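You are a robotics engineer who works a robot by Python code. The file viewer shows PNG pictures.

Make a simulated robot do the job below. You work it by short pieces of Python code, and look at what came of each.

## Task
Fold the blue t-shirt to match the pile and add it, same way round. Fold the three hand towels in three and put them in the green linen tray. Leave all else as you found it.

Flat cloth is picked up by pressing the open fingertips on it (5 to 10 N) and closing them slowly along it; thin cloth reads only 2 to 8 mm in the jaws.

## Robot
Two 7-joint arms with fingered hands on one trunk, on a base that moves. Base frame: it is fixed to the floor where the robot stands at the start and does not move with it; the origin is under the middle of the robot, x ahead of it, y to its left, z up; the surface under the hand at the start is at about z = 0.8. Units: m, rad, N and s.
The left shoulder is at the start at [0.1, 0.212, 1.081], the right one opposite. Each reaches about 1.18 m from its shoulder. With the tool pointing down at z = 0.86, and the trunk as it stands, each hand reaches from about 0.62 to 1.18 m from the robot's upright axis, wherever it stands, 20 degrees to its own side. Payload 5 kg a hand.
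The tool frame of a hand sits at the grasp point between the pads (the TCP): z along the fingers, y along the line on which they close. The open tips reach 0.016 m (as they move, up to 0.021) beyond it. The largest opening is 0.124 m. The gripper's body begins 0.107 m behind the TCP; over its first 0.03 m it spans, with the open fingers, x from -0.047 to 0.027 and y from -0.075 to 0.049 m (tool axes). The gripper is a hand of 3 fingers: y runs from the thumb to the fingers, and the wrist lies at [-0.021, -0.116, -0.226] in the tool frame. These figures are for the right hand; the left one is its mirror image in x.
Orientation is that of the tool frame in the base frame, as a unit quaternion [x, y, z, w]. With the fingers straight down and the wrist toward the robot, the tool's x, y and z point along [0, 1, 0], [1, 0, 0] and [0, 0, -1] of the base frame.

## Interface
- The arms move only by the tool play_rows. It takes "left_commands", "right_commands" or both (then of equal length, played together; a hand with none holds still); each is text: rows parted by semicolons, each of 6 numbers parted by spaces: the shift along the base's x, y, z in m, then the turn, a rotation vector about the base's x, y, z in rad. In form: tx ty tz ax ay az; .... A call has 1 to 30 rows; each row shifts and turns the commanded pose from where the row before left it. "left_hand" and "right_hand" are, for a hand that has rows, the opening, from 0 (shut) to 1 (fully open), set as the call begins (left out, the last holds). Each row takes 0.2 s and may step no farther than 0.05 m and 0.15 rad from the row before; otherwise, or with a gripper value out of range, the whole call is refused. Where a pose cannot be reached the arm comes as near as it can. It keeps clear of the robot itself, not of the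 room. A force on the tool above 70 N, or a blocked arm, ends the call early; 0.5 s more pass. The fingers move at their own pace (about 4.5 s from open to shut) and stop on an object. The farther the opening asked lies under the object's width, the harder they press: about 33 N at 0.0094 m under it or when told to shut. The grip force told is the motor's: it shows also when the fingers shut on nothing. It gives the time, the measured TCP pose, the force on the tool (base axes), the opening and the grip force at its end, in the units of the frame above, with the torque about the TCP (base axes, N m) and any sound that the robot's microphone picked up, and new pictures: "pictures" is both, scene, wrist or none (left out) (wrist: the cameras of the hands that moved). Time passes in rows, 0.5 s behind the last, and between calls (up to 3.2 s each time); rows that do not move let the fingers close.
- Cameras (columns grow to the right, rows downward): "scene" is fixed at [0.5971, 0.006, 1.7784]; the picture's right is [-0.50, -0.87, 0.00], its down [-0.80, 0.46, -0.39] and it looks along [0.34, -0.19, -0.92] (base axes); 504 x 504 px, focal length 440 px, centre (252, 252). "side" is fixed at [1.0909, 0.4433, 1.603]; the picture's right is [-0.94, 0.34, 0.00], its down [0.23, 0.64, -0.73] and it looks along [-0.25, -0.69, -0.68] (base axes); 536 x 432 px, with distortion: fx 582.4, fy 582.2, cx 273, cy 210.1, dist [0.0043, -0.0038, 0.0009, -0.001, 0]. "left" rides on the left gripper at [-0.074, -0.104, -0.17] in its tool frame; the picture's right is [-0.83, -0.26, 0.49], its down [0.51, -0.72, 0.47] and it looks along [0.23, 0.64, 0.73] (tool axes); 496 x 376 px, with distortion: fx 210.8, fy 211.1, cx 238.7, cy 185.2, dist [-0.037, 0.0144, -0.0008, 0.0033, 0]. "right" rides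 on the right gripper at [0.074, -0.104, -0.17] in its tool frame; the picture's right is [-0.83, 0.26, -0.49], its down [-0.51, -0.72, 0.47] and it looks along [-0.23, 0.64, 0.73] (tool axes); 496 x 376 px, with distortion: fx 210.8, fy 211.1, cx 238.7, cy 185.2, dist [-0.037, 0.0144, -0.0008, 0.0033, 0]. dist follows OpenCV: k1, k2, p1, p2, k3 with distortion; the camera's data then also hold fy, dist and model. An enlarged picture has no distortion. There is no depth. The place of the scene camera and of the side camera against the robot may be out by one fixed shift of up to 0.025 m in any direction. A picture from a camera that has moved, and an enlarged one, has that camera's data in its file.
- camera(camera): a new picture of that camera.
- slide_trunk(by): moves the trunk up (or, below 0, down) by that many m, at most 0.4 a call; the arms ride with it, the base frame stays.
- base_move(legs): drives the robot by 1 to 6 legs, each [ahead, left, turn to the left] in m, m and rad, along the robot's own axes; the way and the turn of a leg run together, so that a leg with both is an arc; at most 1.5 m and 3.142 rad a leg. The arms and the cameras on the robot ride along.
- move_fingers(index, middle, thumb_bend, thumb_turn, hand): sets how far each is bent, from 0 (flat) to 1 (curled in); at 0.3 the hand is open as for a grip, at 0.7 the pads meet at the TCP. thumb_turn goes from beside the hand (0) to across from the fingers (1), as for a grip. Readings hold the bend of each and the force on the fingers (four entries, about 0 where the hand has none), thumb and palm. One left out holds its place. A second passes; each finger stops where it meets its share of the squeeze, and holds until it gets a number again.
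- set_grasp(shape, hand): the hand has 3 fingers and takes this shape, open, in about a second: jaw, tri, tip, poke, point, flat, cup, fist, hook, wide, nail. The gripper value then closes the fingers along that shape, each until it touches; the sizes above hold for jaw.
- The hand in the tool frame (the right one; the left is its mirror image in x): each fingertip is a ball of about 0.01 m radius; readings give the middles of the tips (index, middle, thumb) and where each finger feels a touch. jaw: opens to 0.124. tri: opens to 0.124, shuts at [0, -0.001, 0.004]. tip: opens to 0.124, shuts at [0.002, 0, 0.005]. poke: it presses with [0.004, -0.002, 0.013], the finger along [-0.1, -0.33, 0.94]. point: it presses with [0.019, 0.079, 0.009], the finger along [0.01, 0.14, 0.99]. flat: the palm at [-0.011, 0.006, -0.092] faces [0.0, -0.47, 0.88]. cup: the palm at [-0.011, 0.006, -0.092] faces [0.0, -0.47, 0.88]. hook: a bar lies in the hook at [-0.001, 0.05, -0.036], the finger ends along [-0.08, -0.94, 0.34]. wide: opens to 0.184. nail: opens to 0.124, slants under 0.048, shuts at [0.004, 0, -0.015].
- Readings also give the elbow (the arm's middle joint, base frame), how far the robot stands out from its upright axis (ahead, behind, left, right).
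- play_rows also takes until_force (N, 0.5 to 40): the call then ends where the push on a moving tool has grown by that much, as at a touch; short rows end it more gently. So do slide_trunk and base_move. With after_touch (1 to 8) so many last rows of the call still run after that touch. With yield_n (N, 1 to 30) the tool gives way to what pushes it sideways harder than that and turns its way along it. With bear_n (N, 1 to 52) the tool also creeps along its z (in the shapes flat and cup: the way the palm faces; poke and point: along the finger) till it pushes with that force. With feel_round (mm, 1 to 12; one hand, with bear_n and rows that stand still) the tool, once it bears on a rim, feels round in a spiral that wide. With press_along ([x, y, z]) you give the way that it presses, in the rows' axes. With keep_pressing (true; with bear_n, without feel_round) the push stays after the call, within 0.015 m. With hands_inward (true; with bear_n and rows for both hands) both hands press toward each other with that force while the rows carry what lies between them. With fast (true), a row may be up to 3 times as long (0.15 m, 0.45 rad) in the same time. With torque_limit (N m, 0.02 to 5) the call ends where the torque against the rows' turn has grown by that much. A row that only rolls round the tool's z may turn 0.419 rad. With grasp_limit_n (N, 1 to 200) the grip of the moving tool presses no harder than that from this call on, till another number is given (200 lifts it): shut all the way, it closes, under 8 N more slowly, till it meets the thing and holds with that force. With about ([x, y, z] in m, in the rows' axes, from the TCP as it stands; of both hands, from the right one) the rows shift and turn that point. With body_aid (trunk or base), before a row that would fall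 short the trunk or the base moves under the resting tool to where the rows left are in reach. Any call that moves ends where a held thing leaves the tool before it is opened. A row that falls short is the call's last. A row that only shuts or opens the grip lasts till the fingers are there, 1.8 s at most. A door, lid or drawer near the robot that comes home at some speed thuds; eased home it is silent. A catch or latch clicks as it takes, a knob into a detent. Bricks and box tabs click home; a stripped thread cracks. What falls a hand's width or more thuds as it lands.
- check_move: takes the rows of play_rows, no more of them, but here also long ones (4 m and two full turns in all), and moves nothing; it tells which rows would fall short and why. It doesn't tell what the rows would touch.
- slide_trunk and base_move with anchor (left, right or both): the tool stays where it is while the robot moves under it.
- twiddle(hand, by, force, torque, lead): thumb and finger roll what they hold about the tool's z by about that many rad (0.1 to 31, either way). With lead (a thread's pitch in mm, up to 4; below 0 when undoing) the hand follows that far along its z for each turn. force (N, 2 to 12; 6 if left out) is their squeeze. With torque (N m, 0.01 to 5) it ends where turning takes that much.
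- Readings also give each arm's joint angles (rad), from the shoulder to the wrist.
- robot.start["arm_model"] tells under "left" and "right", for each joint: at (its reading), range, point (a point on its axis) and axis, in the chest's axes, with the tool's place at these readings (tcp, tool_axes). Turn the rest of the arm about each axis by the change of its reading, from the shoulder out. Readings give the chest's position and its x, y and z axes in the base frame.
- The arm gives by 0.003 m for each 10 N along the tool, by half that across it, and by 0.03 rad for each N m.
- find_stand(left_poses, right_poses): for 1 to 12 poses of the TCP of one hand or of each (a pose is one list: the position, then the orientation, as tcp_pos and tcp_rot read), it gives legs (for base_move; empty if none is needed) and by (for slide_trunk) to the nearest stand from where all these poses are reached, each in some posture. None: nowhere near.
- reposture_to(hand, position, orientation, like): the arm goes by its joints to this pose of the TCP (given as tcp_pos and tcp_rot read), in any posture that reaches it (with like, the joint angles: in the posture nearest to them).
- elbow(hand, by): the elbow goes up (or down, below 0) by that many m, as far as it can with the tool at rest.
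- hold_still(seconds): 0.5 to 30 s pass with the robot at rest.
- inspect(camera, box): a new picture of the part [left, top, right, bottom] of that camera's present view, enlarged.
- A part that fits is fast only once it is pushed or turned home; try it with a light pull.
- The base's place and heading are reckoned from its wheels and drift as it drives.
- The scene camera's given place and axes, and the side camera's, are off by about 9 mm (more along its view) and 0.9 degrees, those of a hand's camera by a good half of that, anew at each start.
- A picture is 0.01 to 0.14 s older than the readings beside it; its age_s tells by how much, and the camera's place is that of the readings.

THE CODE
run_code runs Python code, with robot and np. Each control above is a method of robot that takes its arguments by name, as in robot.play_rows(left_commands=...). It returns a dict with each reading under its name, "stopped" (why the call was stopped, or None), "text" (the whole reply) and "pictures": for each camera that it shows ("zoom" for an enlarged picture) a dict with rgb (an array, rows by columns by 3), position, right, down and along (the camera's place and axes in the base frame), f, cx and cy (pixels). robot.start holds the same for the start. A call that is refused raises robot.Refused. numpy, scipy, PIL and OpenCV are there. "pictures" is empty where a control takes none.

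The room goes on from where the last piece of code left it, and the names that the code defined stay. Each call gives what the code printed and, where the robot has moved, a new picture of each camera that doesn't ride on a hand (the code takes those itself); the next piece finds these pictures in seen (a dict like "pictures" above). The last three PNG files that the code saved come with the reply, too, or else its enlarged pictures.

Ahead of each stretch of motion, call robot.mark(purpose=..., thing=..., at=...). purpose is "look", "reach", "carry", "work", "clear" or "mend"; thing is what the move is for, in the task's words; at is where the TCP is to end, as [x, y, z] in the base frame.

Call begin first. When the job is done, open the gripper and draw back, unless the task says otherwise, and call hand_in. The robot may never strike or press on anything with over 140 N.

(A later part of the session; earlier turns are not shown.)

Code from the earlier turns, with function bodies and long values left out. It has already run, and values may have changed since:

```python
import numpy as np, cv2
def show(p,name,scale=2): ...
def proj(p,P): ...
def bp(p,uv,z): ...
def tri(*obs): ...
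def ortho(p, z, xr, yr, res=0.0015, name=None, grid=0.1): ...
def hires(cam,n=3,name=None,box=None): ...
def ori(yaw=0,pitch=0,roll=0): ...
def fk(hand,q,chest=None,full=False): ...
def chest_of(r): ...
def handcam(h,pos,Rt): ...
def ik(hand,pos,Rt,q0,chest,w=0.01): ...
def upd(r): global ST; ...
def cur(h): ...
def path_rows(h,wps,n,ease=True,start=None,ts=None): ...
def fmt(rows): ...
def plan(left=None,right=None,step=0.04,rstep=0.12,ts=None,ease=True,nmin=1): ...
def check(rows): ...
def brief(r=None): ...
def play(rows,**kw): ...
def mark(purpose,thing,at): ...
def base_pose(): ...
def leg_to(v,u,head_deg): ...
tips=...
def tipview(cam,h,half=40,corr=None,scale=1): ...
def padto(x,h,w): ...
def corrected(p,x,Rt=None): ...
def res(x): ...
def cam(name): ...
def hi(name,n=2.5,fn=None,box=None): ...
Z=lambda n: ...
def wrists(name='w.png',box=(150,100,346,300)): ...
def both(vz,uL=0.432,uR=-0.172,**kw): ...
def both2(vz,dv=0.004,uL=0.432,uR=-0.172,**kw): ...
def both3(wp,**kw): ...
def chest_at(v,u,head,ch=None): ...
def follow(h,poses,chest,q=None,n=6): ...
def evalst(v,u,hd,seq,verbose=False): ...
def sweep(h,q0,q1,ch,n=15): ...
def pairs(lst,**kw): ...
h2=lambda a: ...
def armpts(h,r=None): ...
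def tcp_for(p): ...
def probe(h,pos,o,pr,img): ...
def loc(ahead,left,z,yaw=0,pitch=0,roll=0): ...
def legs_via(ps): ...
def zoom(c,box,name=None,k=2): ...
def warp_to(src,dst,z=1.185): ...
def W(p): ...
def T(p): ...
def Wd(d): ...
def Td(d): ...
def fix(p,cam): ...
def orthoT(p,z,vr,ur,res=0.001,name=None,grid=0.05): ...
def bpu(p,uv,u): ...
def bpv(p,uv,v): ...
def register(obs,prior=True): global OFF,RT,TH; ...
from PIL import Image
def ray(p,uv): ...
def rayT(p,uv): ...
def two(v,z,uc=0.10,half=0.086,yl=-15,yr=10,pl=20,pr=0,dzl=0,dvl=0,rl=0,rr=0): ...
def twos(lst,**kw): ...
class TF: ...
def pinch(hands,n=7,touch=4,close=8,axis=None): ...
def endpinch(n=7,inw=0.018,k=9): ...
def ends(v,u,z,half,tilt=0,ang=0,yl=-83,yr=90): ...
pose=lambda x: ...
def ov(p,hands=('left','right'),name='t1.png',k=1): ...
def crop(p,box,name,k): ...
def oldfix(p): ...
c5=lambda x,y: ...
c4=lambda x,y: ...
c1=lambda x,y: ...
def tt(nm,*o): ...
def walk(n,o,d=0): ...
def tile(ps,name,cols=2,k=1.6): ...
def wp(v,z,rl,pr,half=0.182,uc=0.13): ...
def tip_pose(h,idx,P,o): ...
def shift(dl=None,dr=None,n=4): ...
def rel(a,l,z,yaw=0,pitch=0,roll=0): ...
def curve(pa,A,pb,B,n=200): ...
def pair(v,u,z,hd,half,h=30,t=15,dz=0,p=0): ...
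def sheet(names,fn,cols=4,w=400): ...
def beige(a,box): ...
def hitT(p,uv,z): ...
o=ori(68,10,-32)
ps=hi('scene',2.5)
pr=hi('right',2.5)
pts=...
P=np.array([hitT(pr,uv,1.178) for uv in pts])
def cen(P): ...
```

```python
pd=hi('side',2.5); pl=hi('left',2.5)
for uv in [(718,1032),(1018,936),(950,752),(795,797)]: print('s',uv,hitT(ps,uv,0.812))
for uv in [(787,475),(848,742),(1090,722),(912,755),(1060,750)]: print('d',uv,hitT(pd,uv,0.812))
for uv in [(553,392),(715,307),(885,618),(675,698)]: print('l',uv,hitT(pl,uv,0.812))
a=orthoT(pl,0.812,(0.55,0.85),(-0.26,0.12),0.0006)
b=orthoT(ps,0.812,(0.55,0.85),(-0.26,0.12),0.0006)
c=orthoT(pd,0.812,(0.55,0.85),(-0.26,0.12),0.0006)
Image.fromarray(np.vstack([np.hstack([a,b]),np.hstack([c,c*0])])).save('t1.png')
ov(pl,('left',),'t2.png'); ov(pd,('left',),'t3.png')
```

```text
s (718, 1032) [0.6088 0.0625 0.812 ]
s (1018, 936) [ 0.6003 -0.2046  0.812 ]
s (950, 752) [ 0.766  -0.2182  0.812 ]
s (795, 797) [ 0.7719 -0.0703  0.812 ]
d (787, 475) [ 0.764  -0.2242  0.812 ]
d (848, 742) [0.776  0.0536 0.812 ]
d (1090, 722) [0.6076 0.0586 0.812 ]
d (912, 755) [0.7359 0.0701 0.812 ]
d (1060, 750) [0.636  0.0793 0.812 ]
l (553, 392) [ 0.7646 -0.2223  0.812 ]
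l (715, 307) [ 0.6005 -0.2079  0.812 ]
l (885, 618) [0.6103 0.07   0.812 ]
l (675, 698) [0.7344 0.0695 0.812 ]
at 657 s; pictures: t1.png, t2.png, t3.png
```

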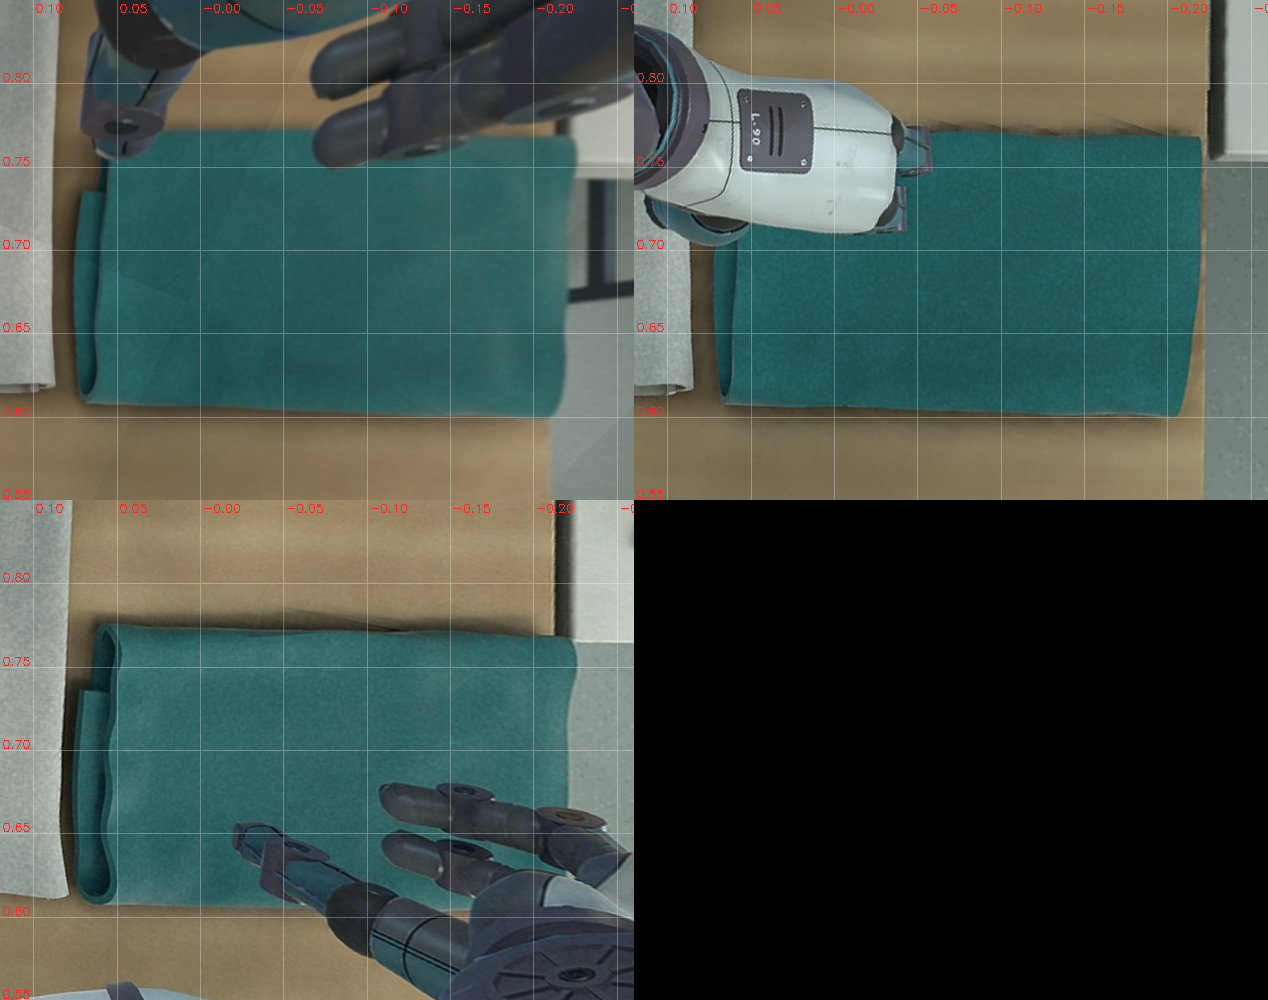

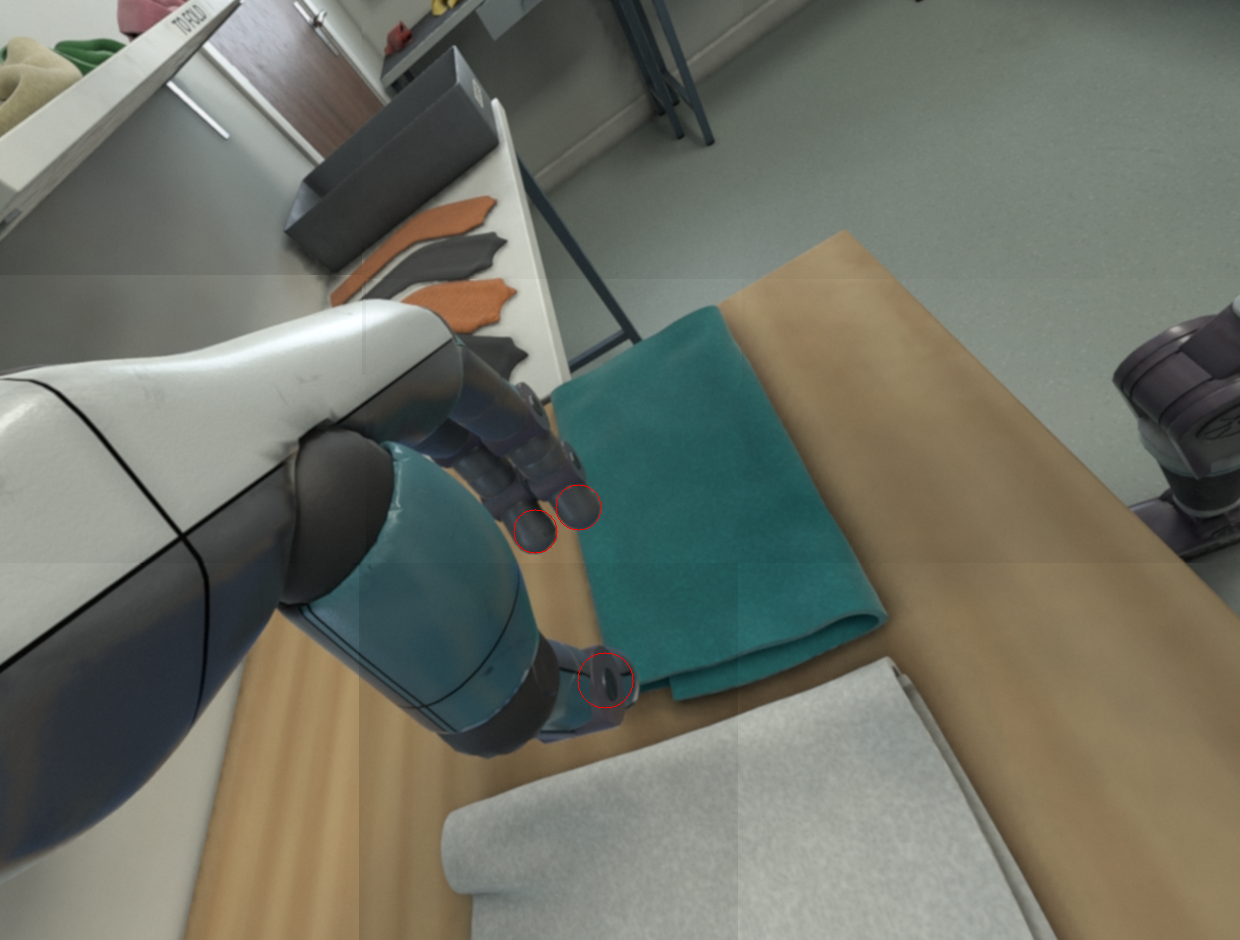

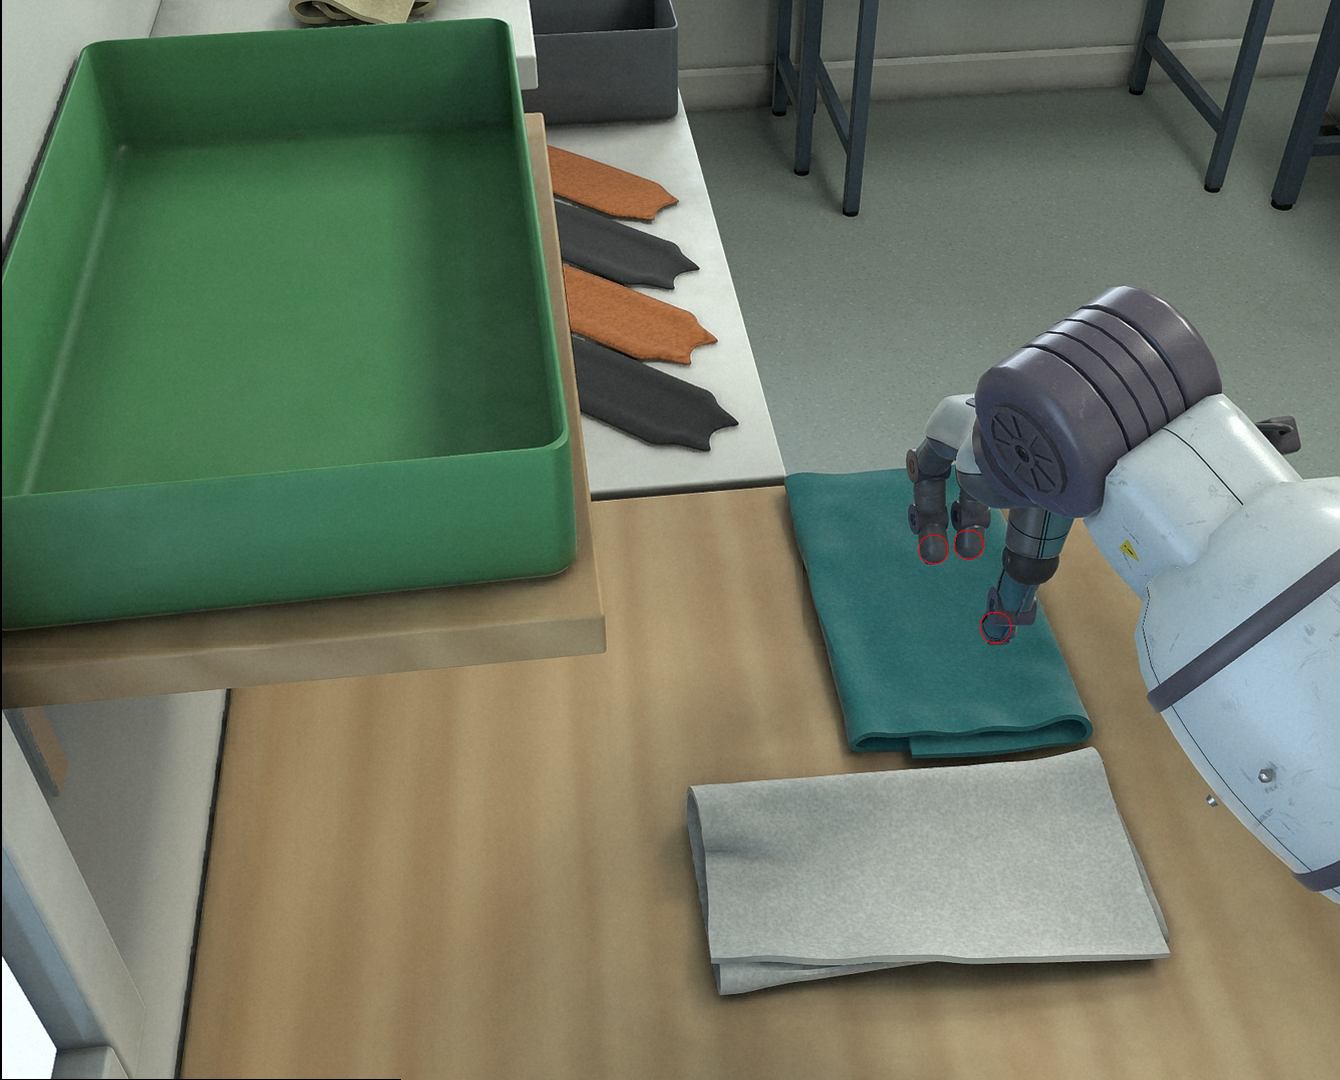

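```python
vc,uc,hf=0.687,-0.0745,0.0955
L0,R0=ends(vc,uc,0.85,hf,0,-2,-87,90)
L1,R1=ends(vc,uc,0.828,hf,0,-2,-87,90)
wl=[(W([0.70,0.045,0.95]),ori(-87)),(W([0.695,0.03,0.91]),ori(-88)),L0]
wr=[(W([0.80,-0.33,1.22]),ori(82,0,-8)),(W([0.70,-0.19,0.96]),ori(88)),R0]
rows=plan(left=wl,right=wr,step=0.04)
print(len(rows['left']),check(rows))
hf2=hf-0.018
seq=[ends(vc,uc,0.82,hf2,0,-2,-87,90),ends(0.70,uc,0.95,hf2,0,-1,-87,90),ends(0.76,-0.03,1.25,hf2,6,0,-87,90),ends(0.9,0.02,1.35,hf2,12,0,-87,90),ends(1.06,0.035,1.31,hf2,14,0,-87,90),ends(1.075,0.035,1.203,hf2,14,0,-87,90)]
r2=plan(left=wl+[a for a,b in seq],right=wr+[b for a,b in seq],step=0.04)
print(len(r2['left']),check(r2))
```

```text
20 every row is in reach
left fingertips at the last pose, as now bent (base frame): [[0.716, -0.202, 0.845], [0.738, -0.209, 0.845], [0.741, -0.134, 0.846]]
right fingertips at the last pose, as now bent (base frame): [[0.678, -0.317, 0.845], [0.702, -0.323, 0.845], [0.666, -0.386, 0.847]]
55 every row is in reach
left fingertips at the last pose, as now bent (base frame): [[1.114, -0.214, 1.197], [1.135, -0.22, 1.202], [1.136, -0.145, 1.199]]
right fingertips at the last pose, as now bent (base frame): [[1.089, -0.296, 1.196], [1.112, -0.301, 1.202], [1.078, -0.365, 1.2]]
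at 657 s; pictures: scene, side
```

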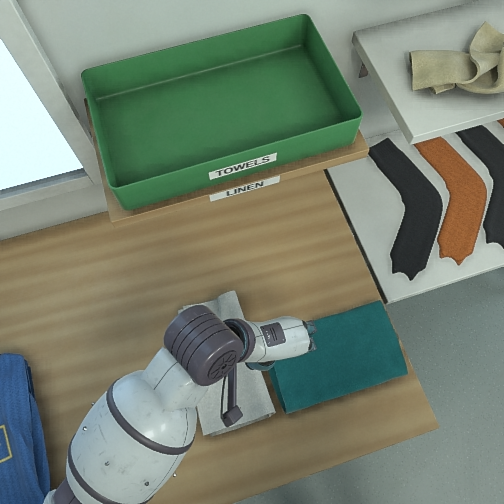

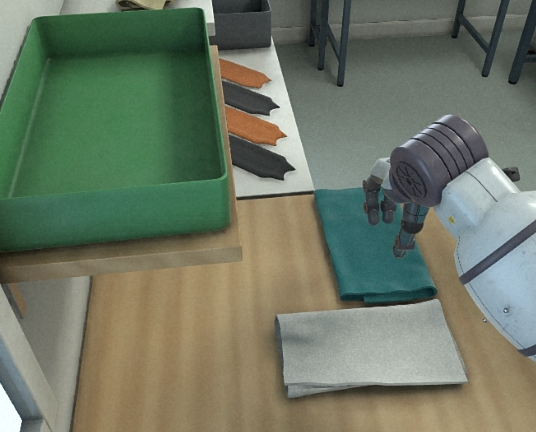

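```python
mark('reach','teal hand towel',R1[0])
play(rows,left_hand=0.42,right_hand=0.42); brief()
pl=hi('left',2.5); pr=hi('right',2.5); pd=hi('side',2.5)
ov(pl,('left','right'),'t1.png'); ov(pr,('left','right'),'t2.png'); ov(pd,('left','right'),'t3.png')
for h in('left','right'): print(h,T(tips(h)).round(4))
```

```text
t 661.7 stopped: None
  left T [0.6902 0.0196 0.8497] yaw,roll,-pitch [-89.1   0.1   0.1] F [-0.8, 0.3, 0.5] w 0.0502 g 0.0 elbowT [0.46 0.49 0.99]
  right T [ 0.6834 -0.1699  0.8499] yaw,roll,-pitch [88.  -0.2 -0.3] F [-0.2, 0.1, 0.4] w 0.0513 g 0.1 elbowT [ 0.45 -0.63  1.21]
left [[ 0.6826 -0.0154  0.8444]
 [ 0.7055 -0.0157  0.844 ]
 [ 0.6899  0.0572  0.8455]]
right [[ 0.678  -0.1341  0.8459]
 [ 0.7007 -0.1341  0.8444]
 [ 0.6823 -0.2059  0.8469]]
at 662 s; pictures: scene, side, t1.png, t2.png, t3.png
```

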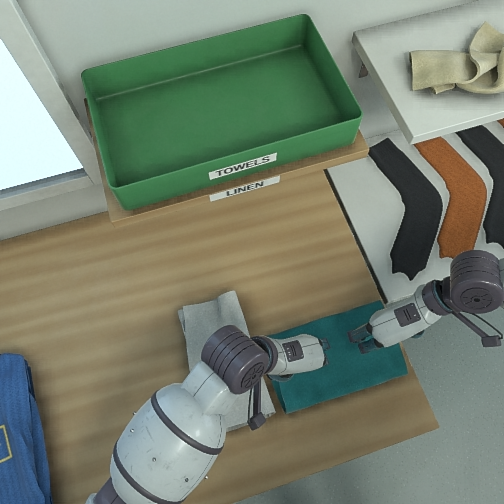

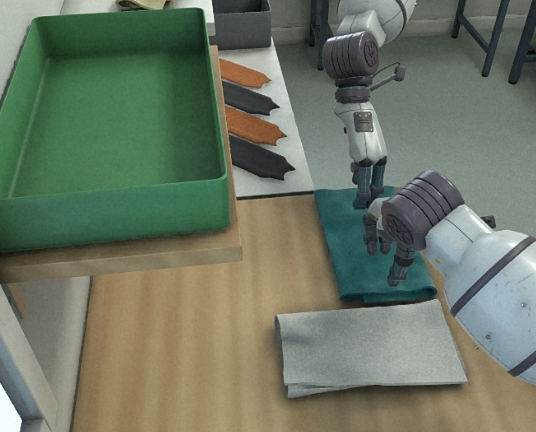

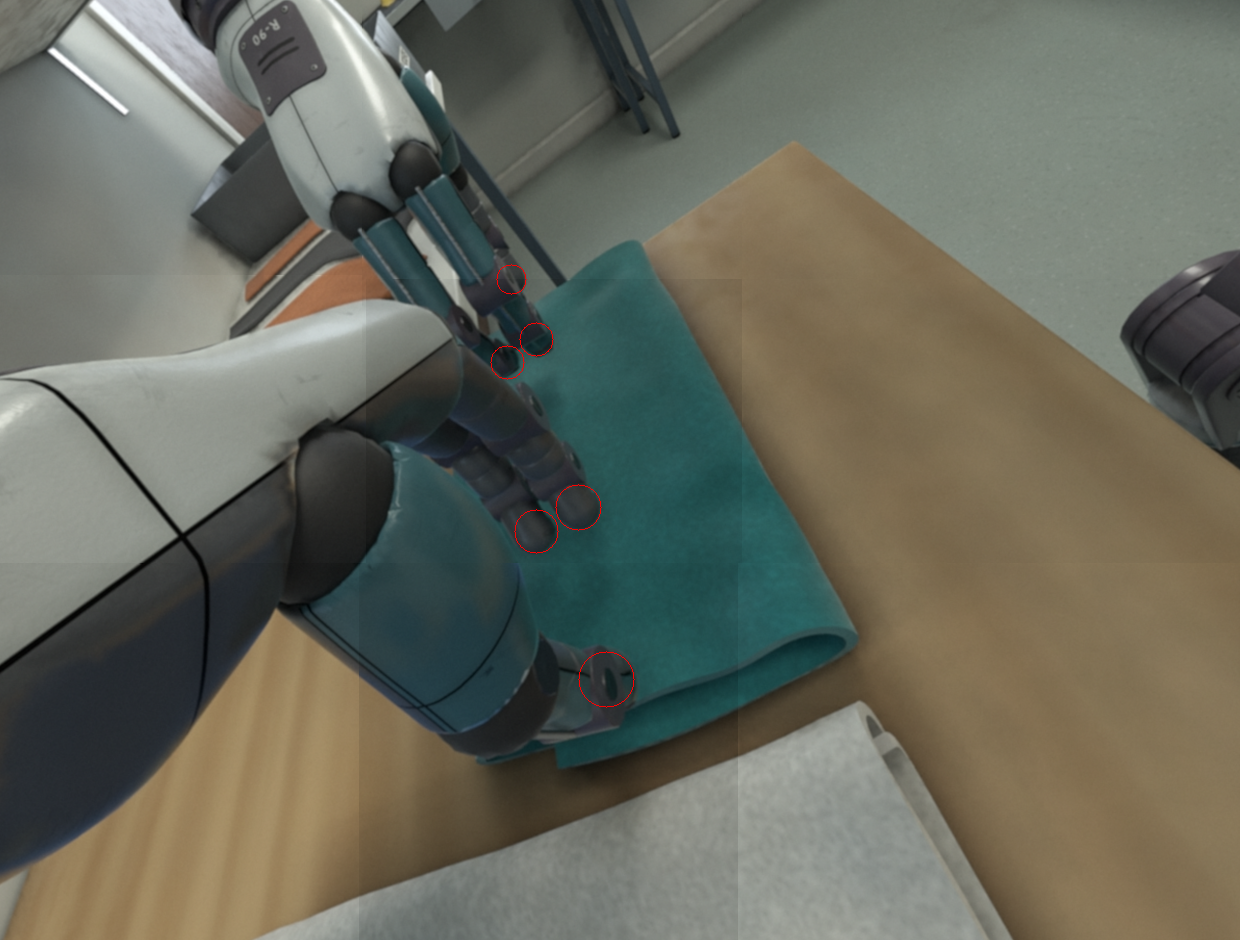

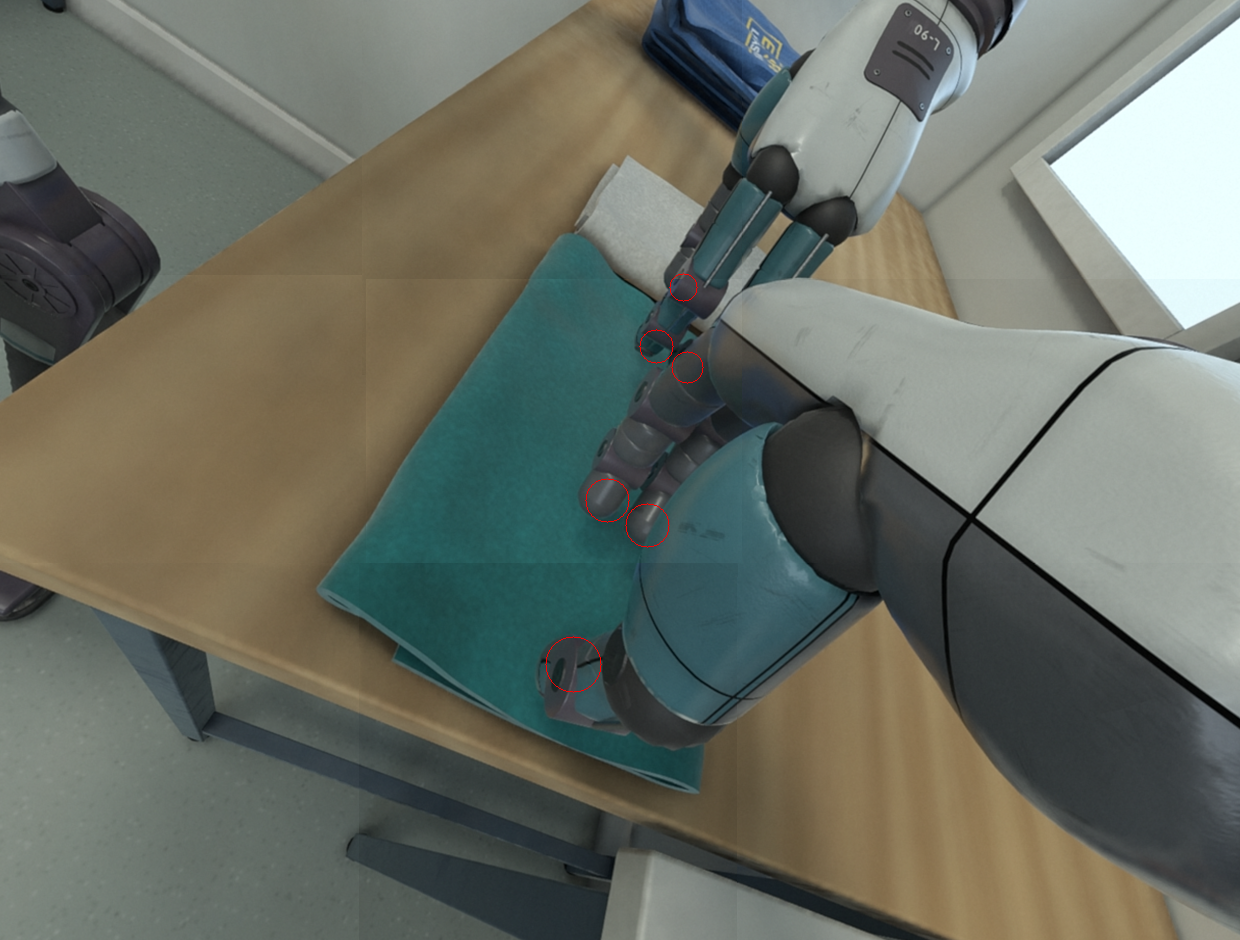

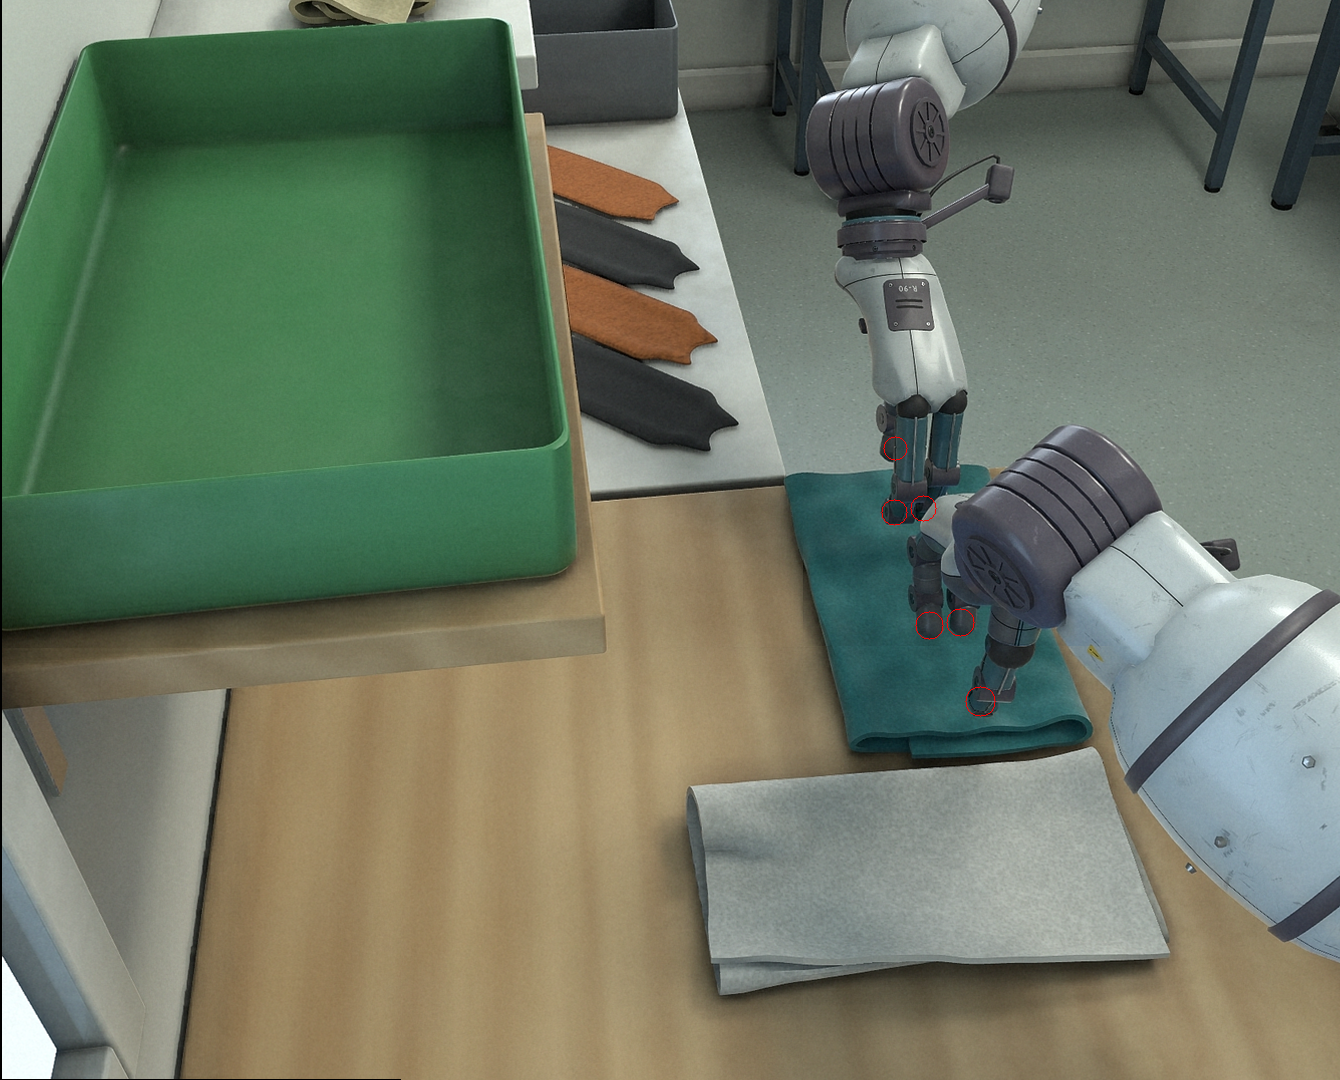

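```python
for uv in [(395,660),(320,592),(698,792),(540,735)]: print(uv,hitT(pr,uv,0.805))
L1,R1=ends(0.687,-0.0765,0.830,0.0935,0,-2,-87,90)
play(plan(left=[L1],right=[R1],step=0.012))
mark('work','teal hand towel',R1[0])
endpinch()
pl=hi('left',2.5); pr=hi('right',2.5); pd=hi('side',2.5)
show(pl,'t1.png',1); show(pr,'t2.png',1); show(pd,'t3.png',1)
```

```text
(395, 660) [ 0.6307 -0.2163  0.805 ]
(320, 592) [ 0.5955 -0.2048  0.805 ]
(698, 792) [ 0.7734 -0.2185  0.805 ]
(540, 735) [ 0.6945 -0.2212  0.805 ]
touch [('left', array([0.6902, 0.0166, 0.8239]), [0.1, 0.1, 3.9]), ('right', array([ 0.6831, -0.1696,  0.8228]), [-0.1, -0.1, 4.0])]
touch [('left', array([0.6903, 0.0166, 0.8232]), [0.9, 0.3, 5.5]), ('right', array([ 0.6834, -0.1693,  0.8218]), [0.1, -0.2, 6.4])]
t 670.3 stopped: None
  left T [ 0.6889 -0.0006  0.8222] yaw,roll,-pitch [-89.1   0.1  -0.5] F [0.7, 3.0, 7.0] w 0.0133 g 33.0 elbowT [0.45 0.47 0.97]
  right T [ 0.6844 -0.1521  0.8214] yaw,roll,-pitch [88.  -0.2  0.1] F [-1.7, -2.3, 7.5] w 0.0141 g 33.2 elbowT [ 0.47 -0.62  1.19]
at 670 s; pictures: scene, side, t1.png, t2.png, t3.png
```

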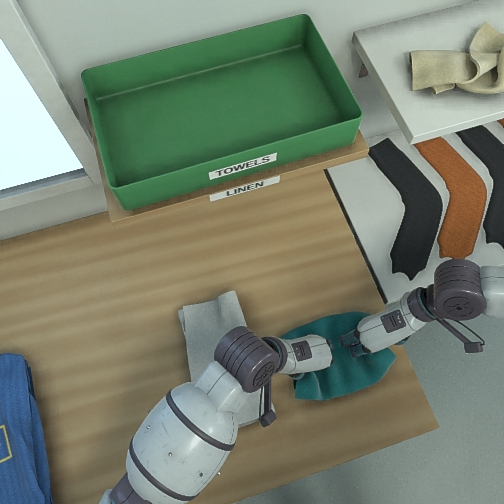

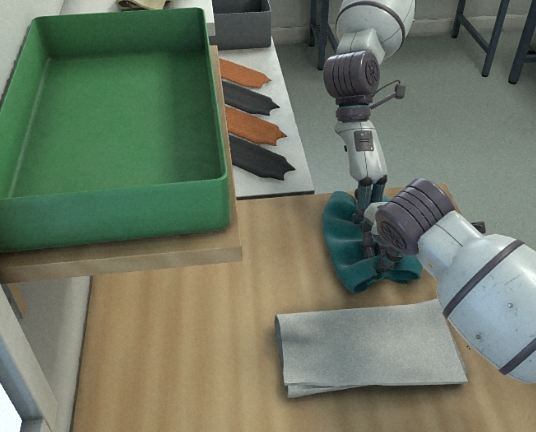

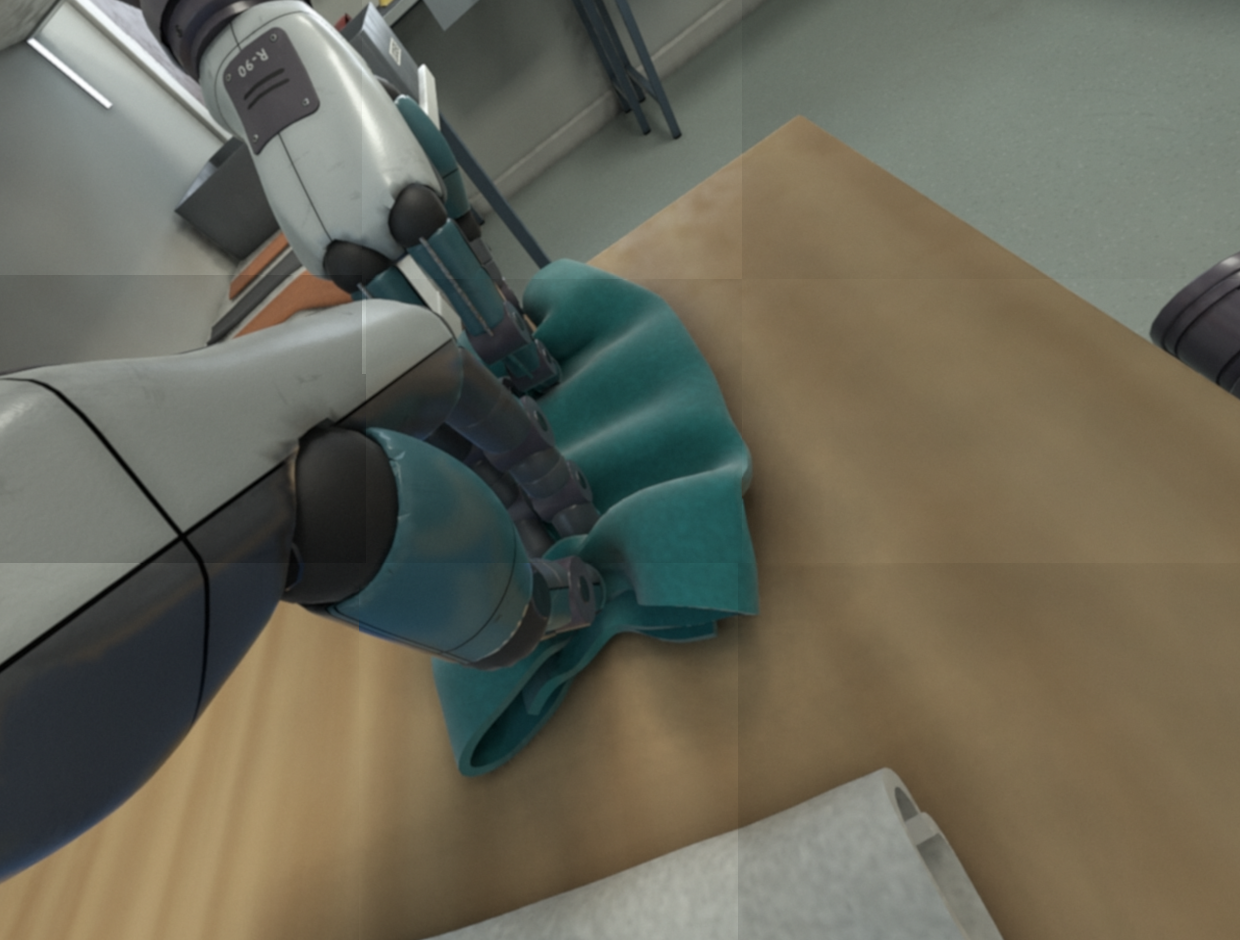

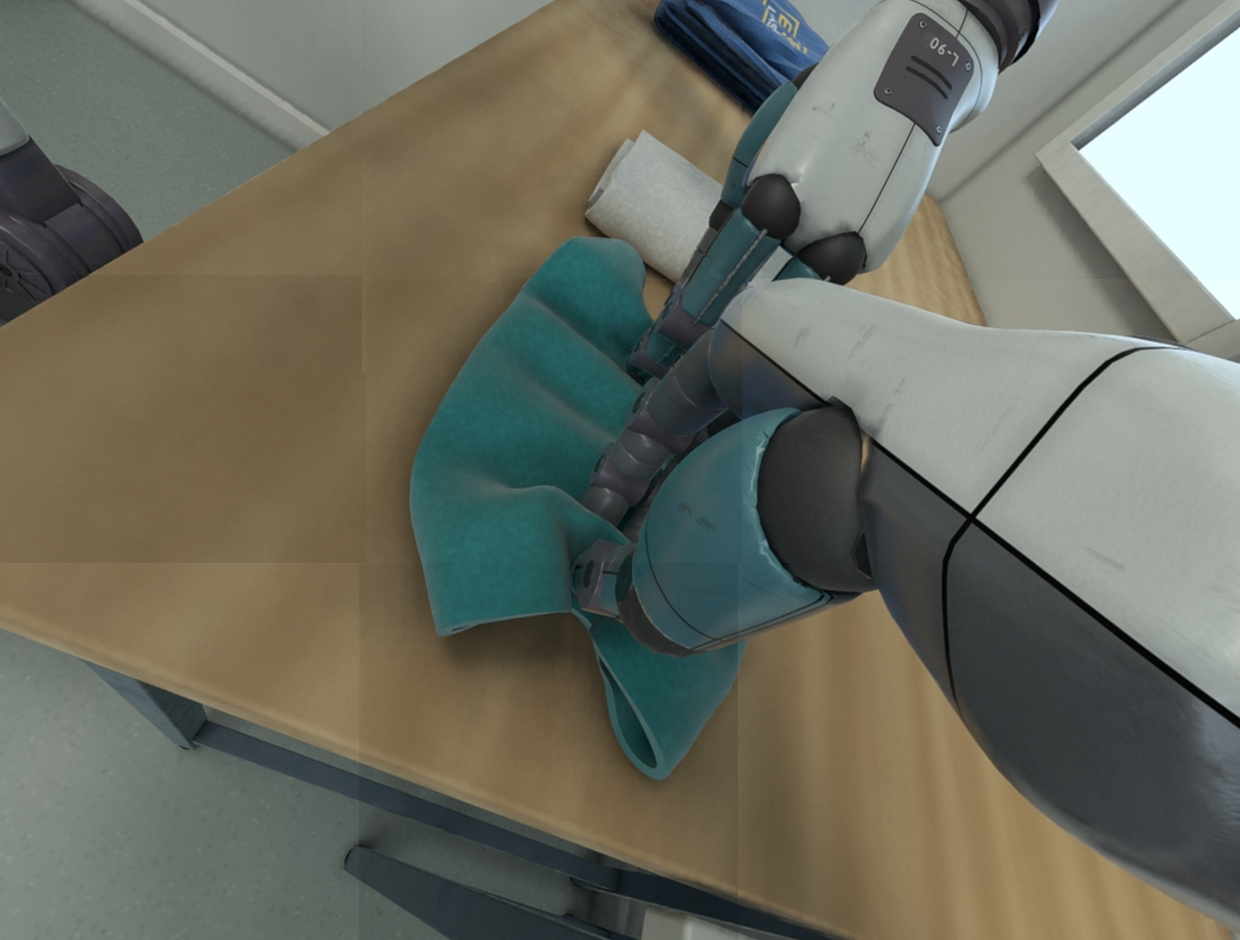

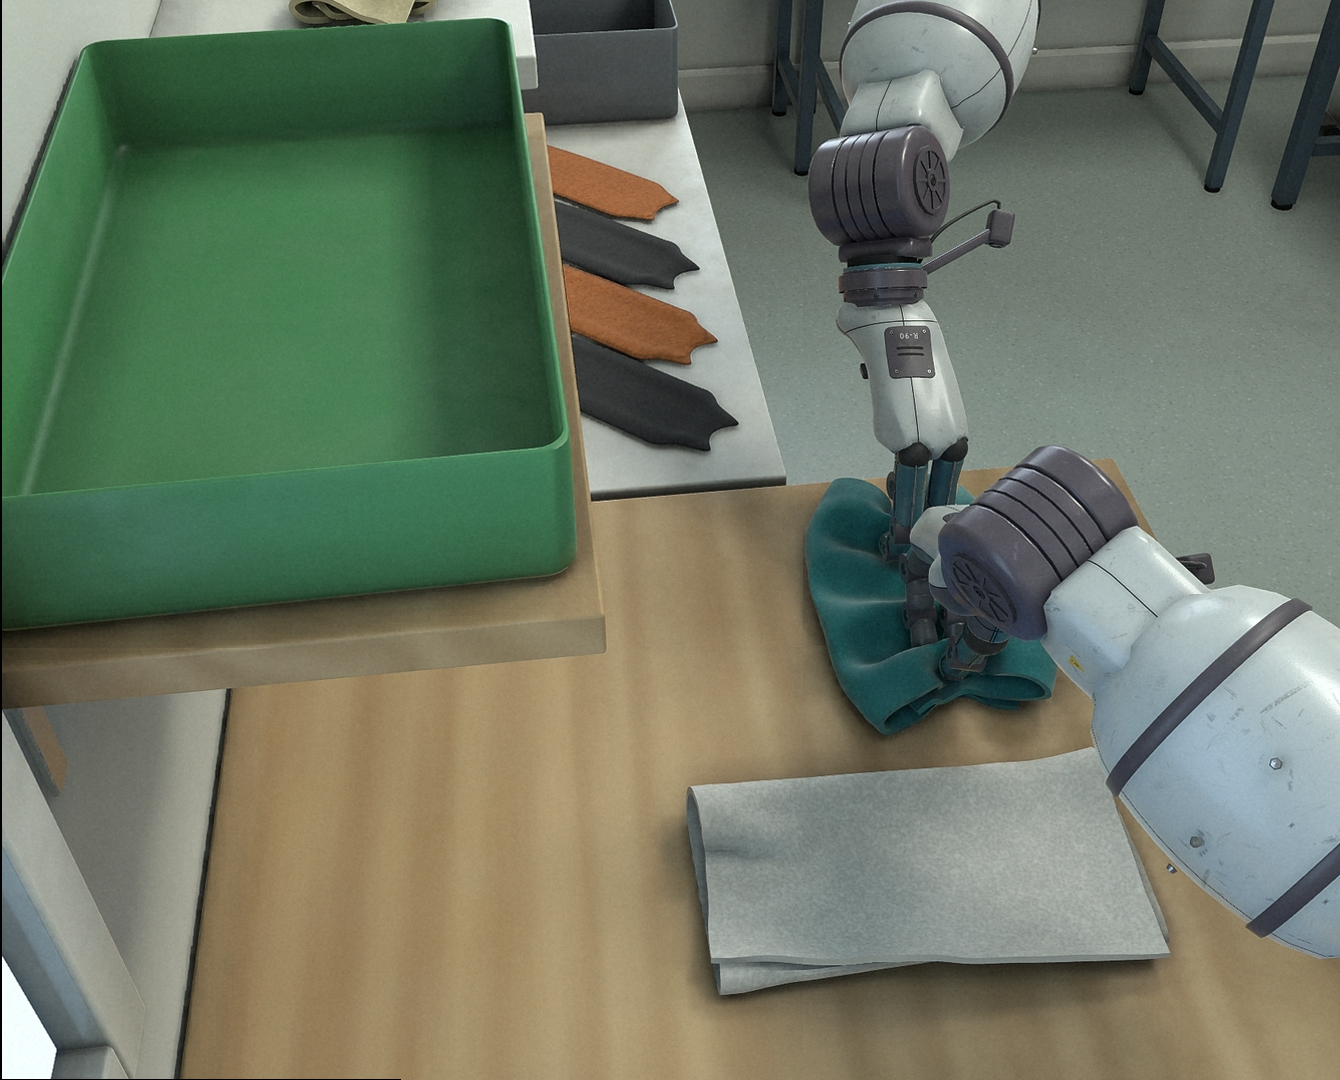

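```python
mark('carry','teal hand towel',ends(1.075,0.035,1.203,0.078,14,0,-87,90)[1][0])
seq=[ends(0.688,-0.0765,0.87,0.077,0,-1.5,-87,90),ends(0.70,-0.07,0.98,0.078,0,-1,-87,90)]
play(twos(seq,step=0.025)); brief()
pl=hi('left',2.5); pr=hi('right',2.5); pd=hi('side',2.5)
show(pl,'t1.png',1); show(pr,'t2.png',1); show(pd,'t3.png',1)
```

```text
t 672.6 stopped: None
  left T [0.7021 0.0078 0.9779] yaw,roll,-pitch [-87.6   0.1   0.2] F [-0.6, 0.1, -0.1] w 0.0129 g 32.7 elbowT [0.51 0.47 1.02]
  right T [ 0.6988 -0.1476  0.9784] yaw,roll,-pitch [89.1  0.1  0. ] F [-0.6, 0.1, 0.0] w 0.0141 g 32.8 elbowT [ 0.47 -0.62  1.25]
at 673 s; pictures: scene, side, t1.png, t2.png, t3.png
```

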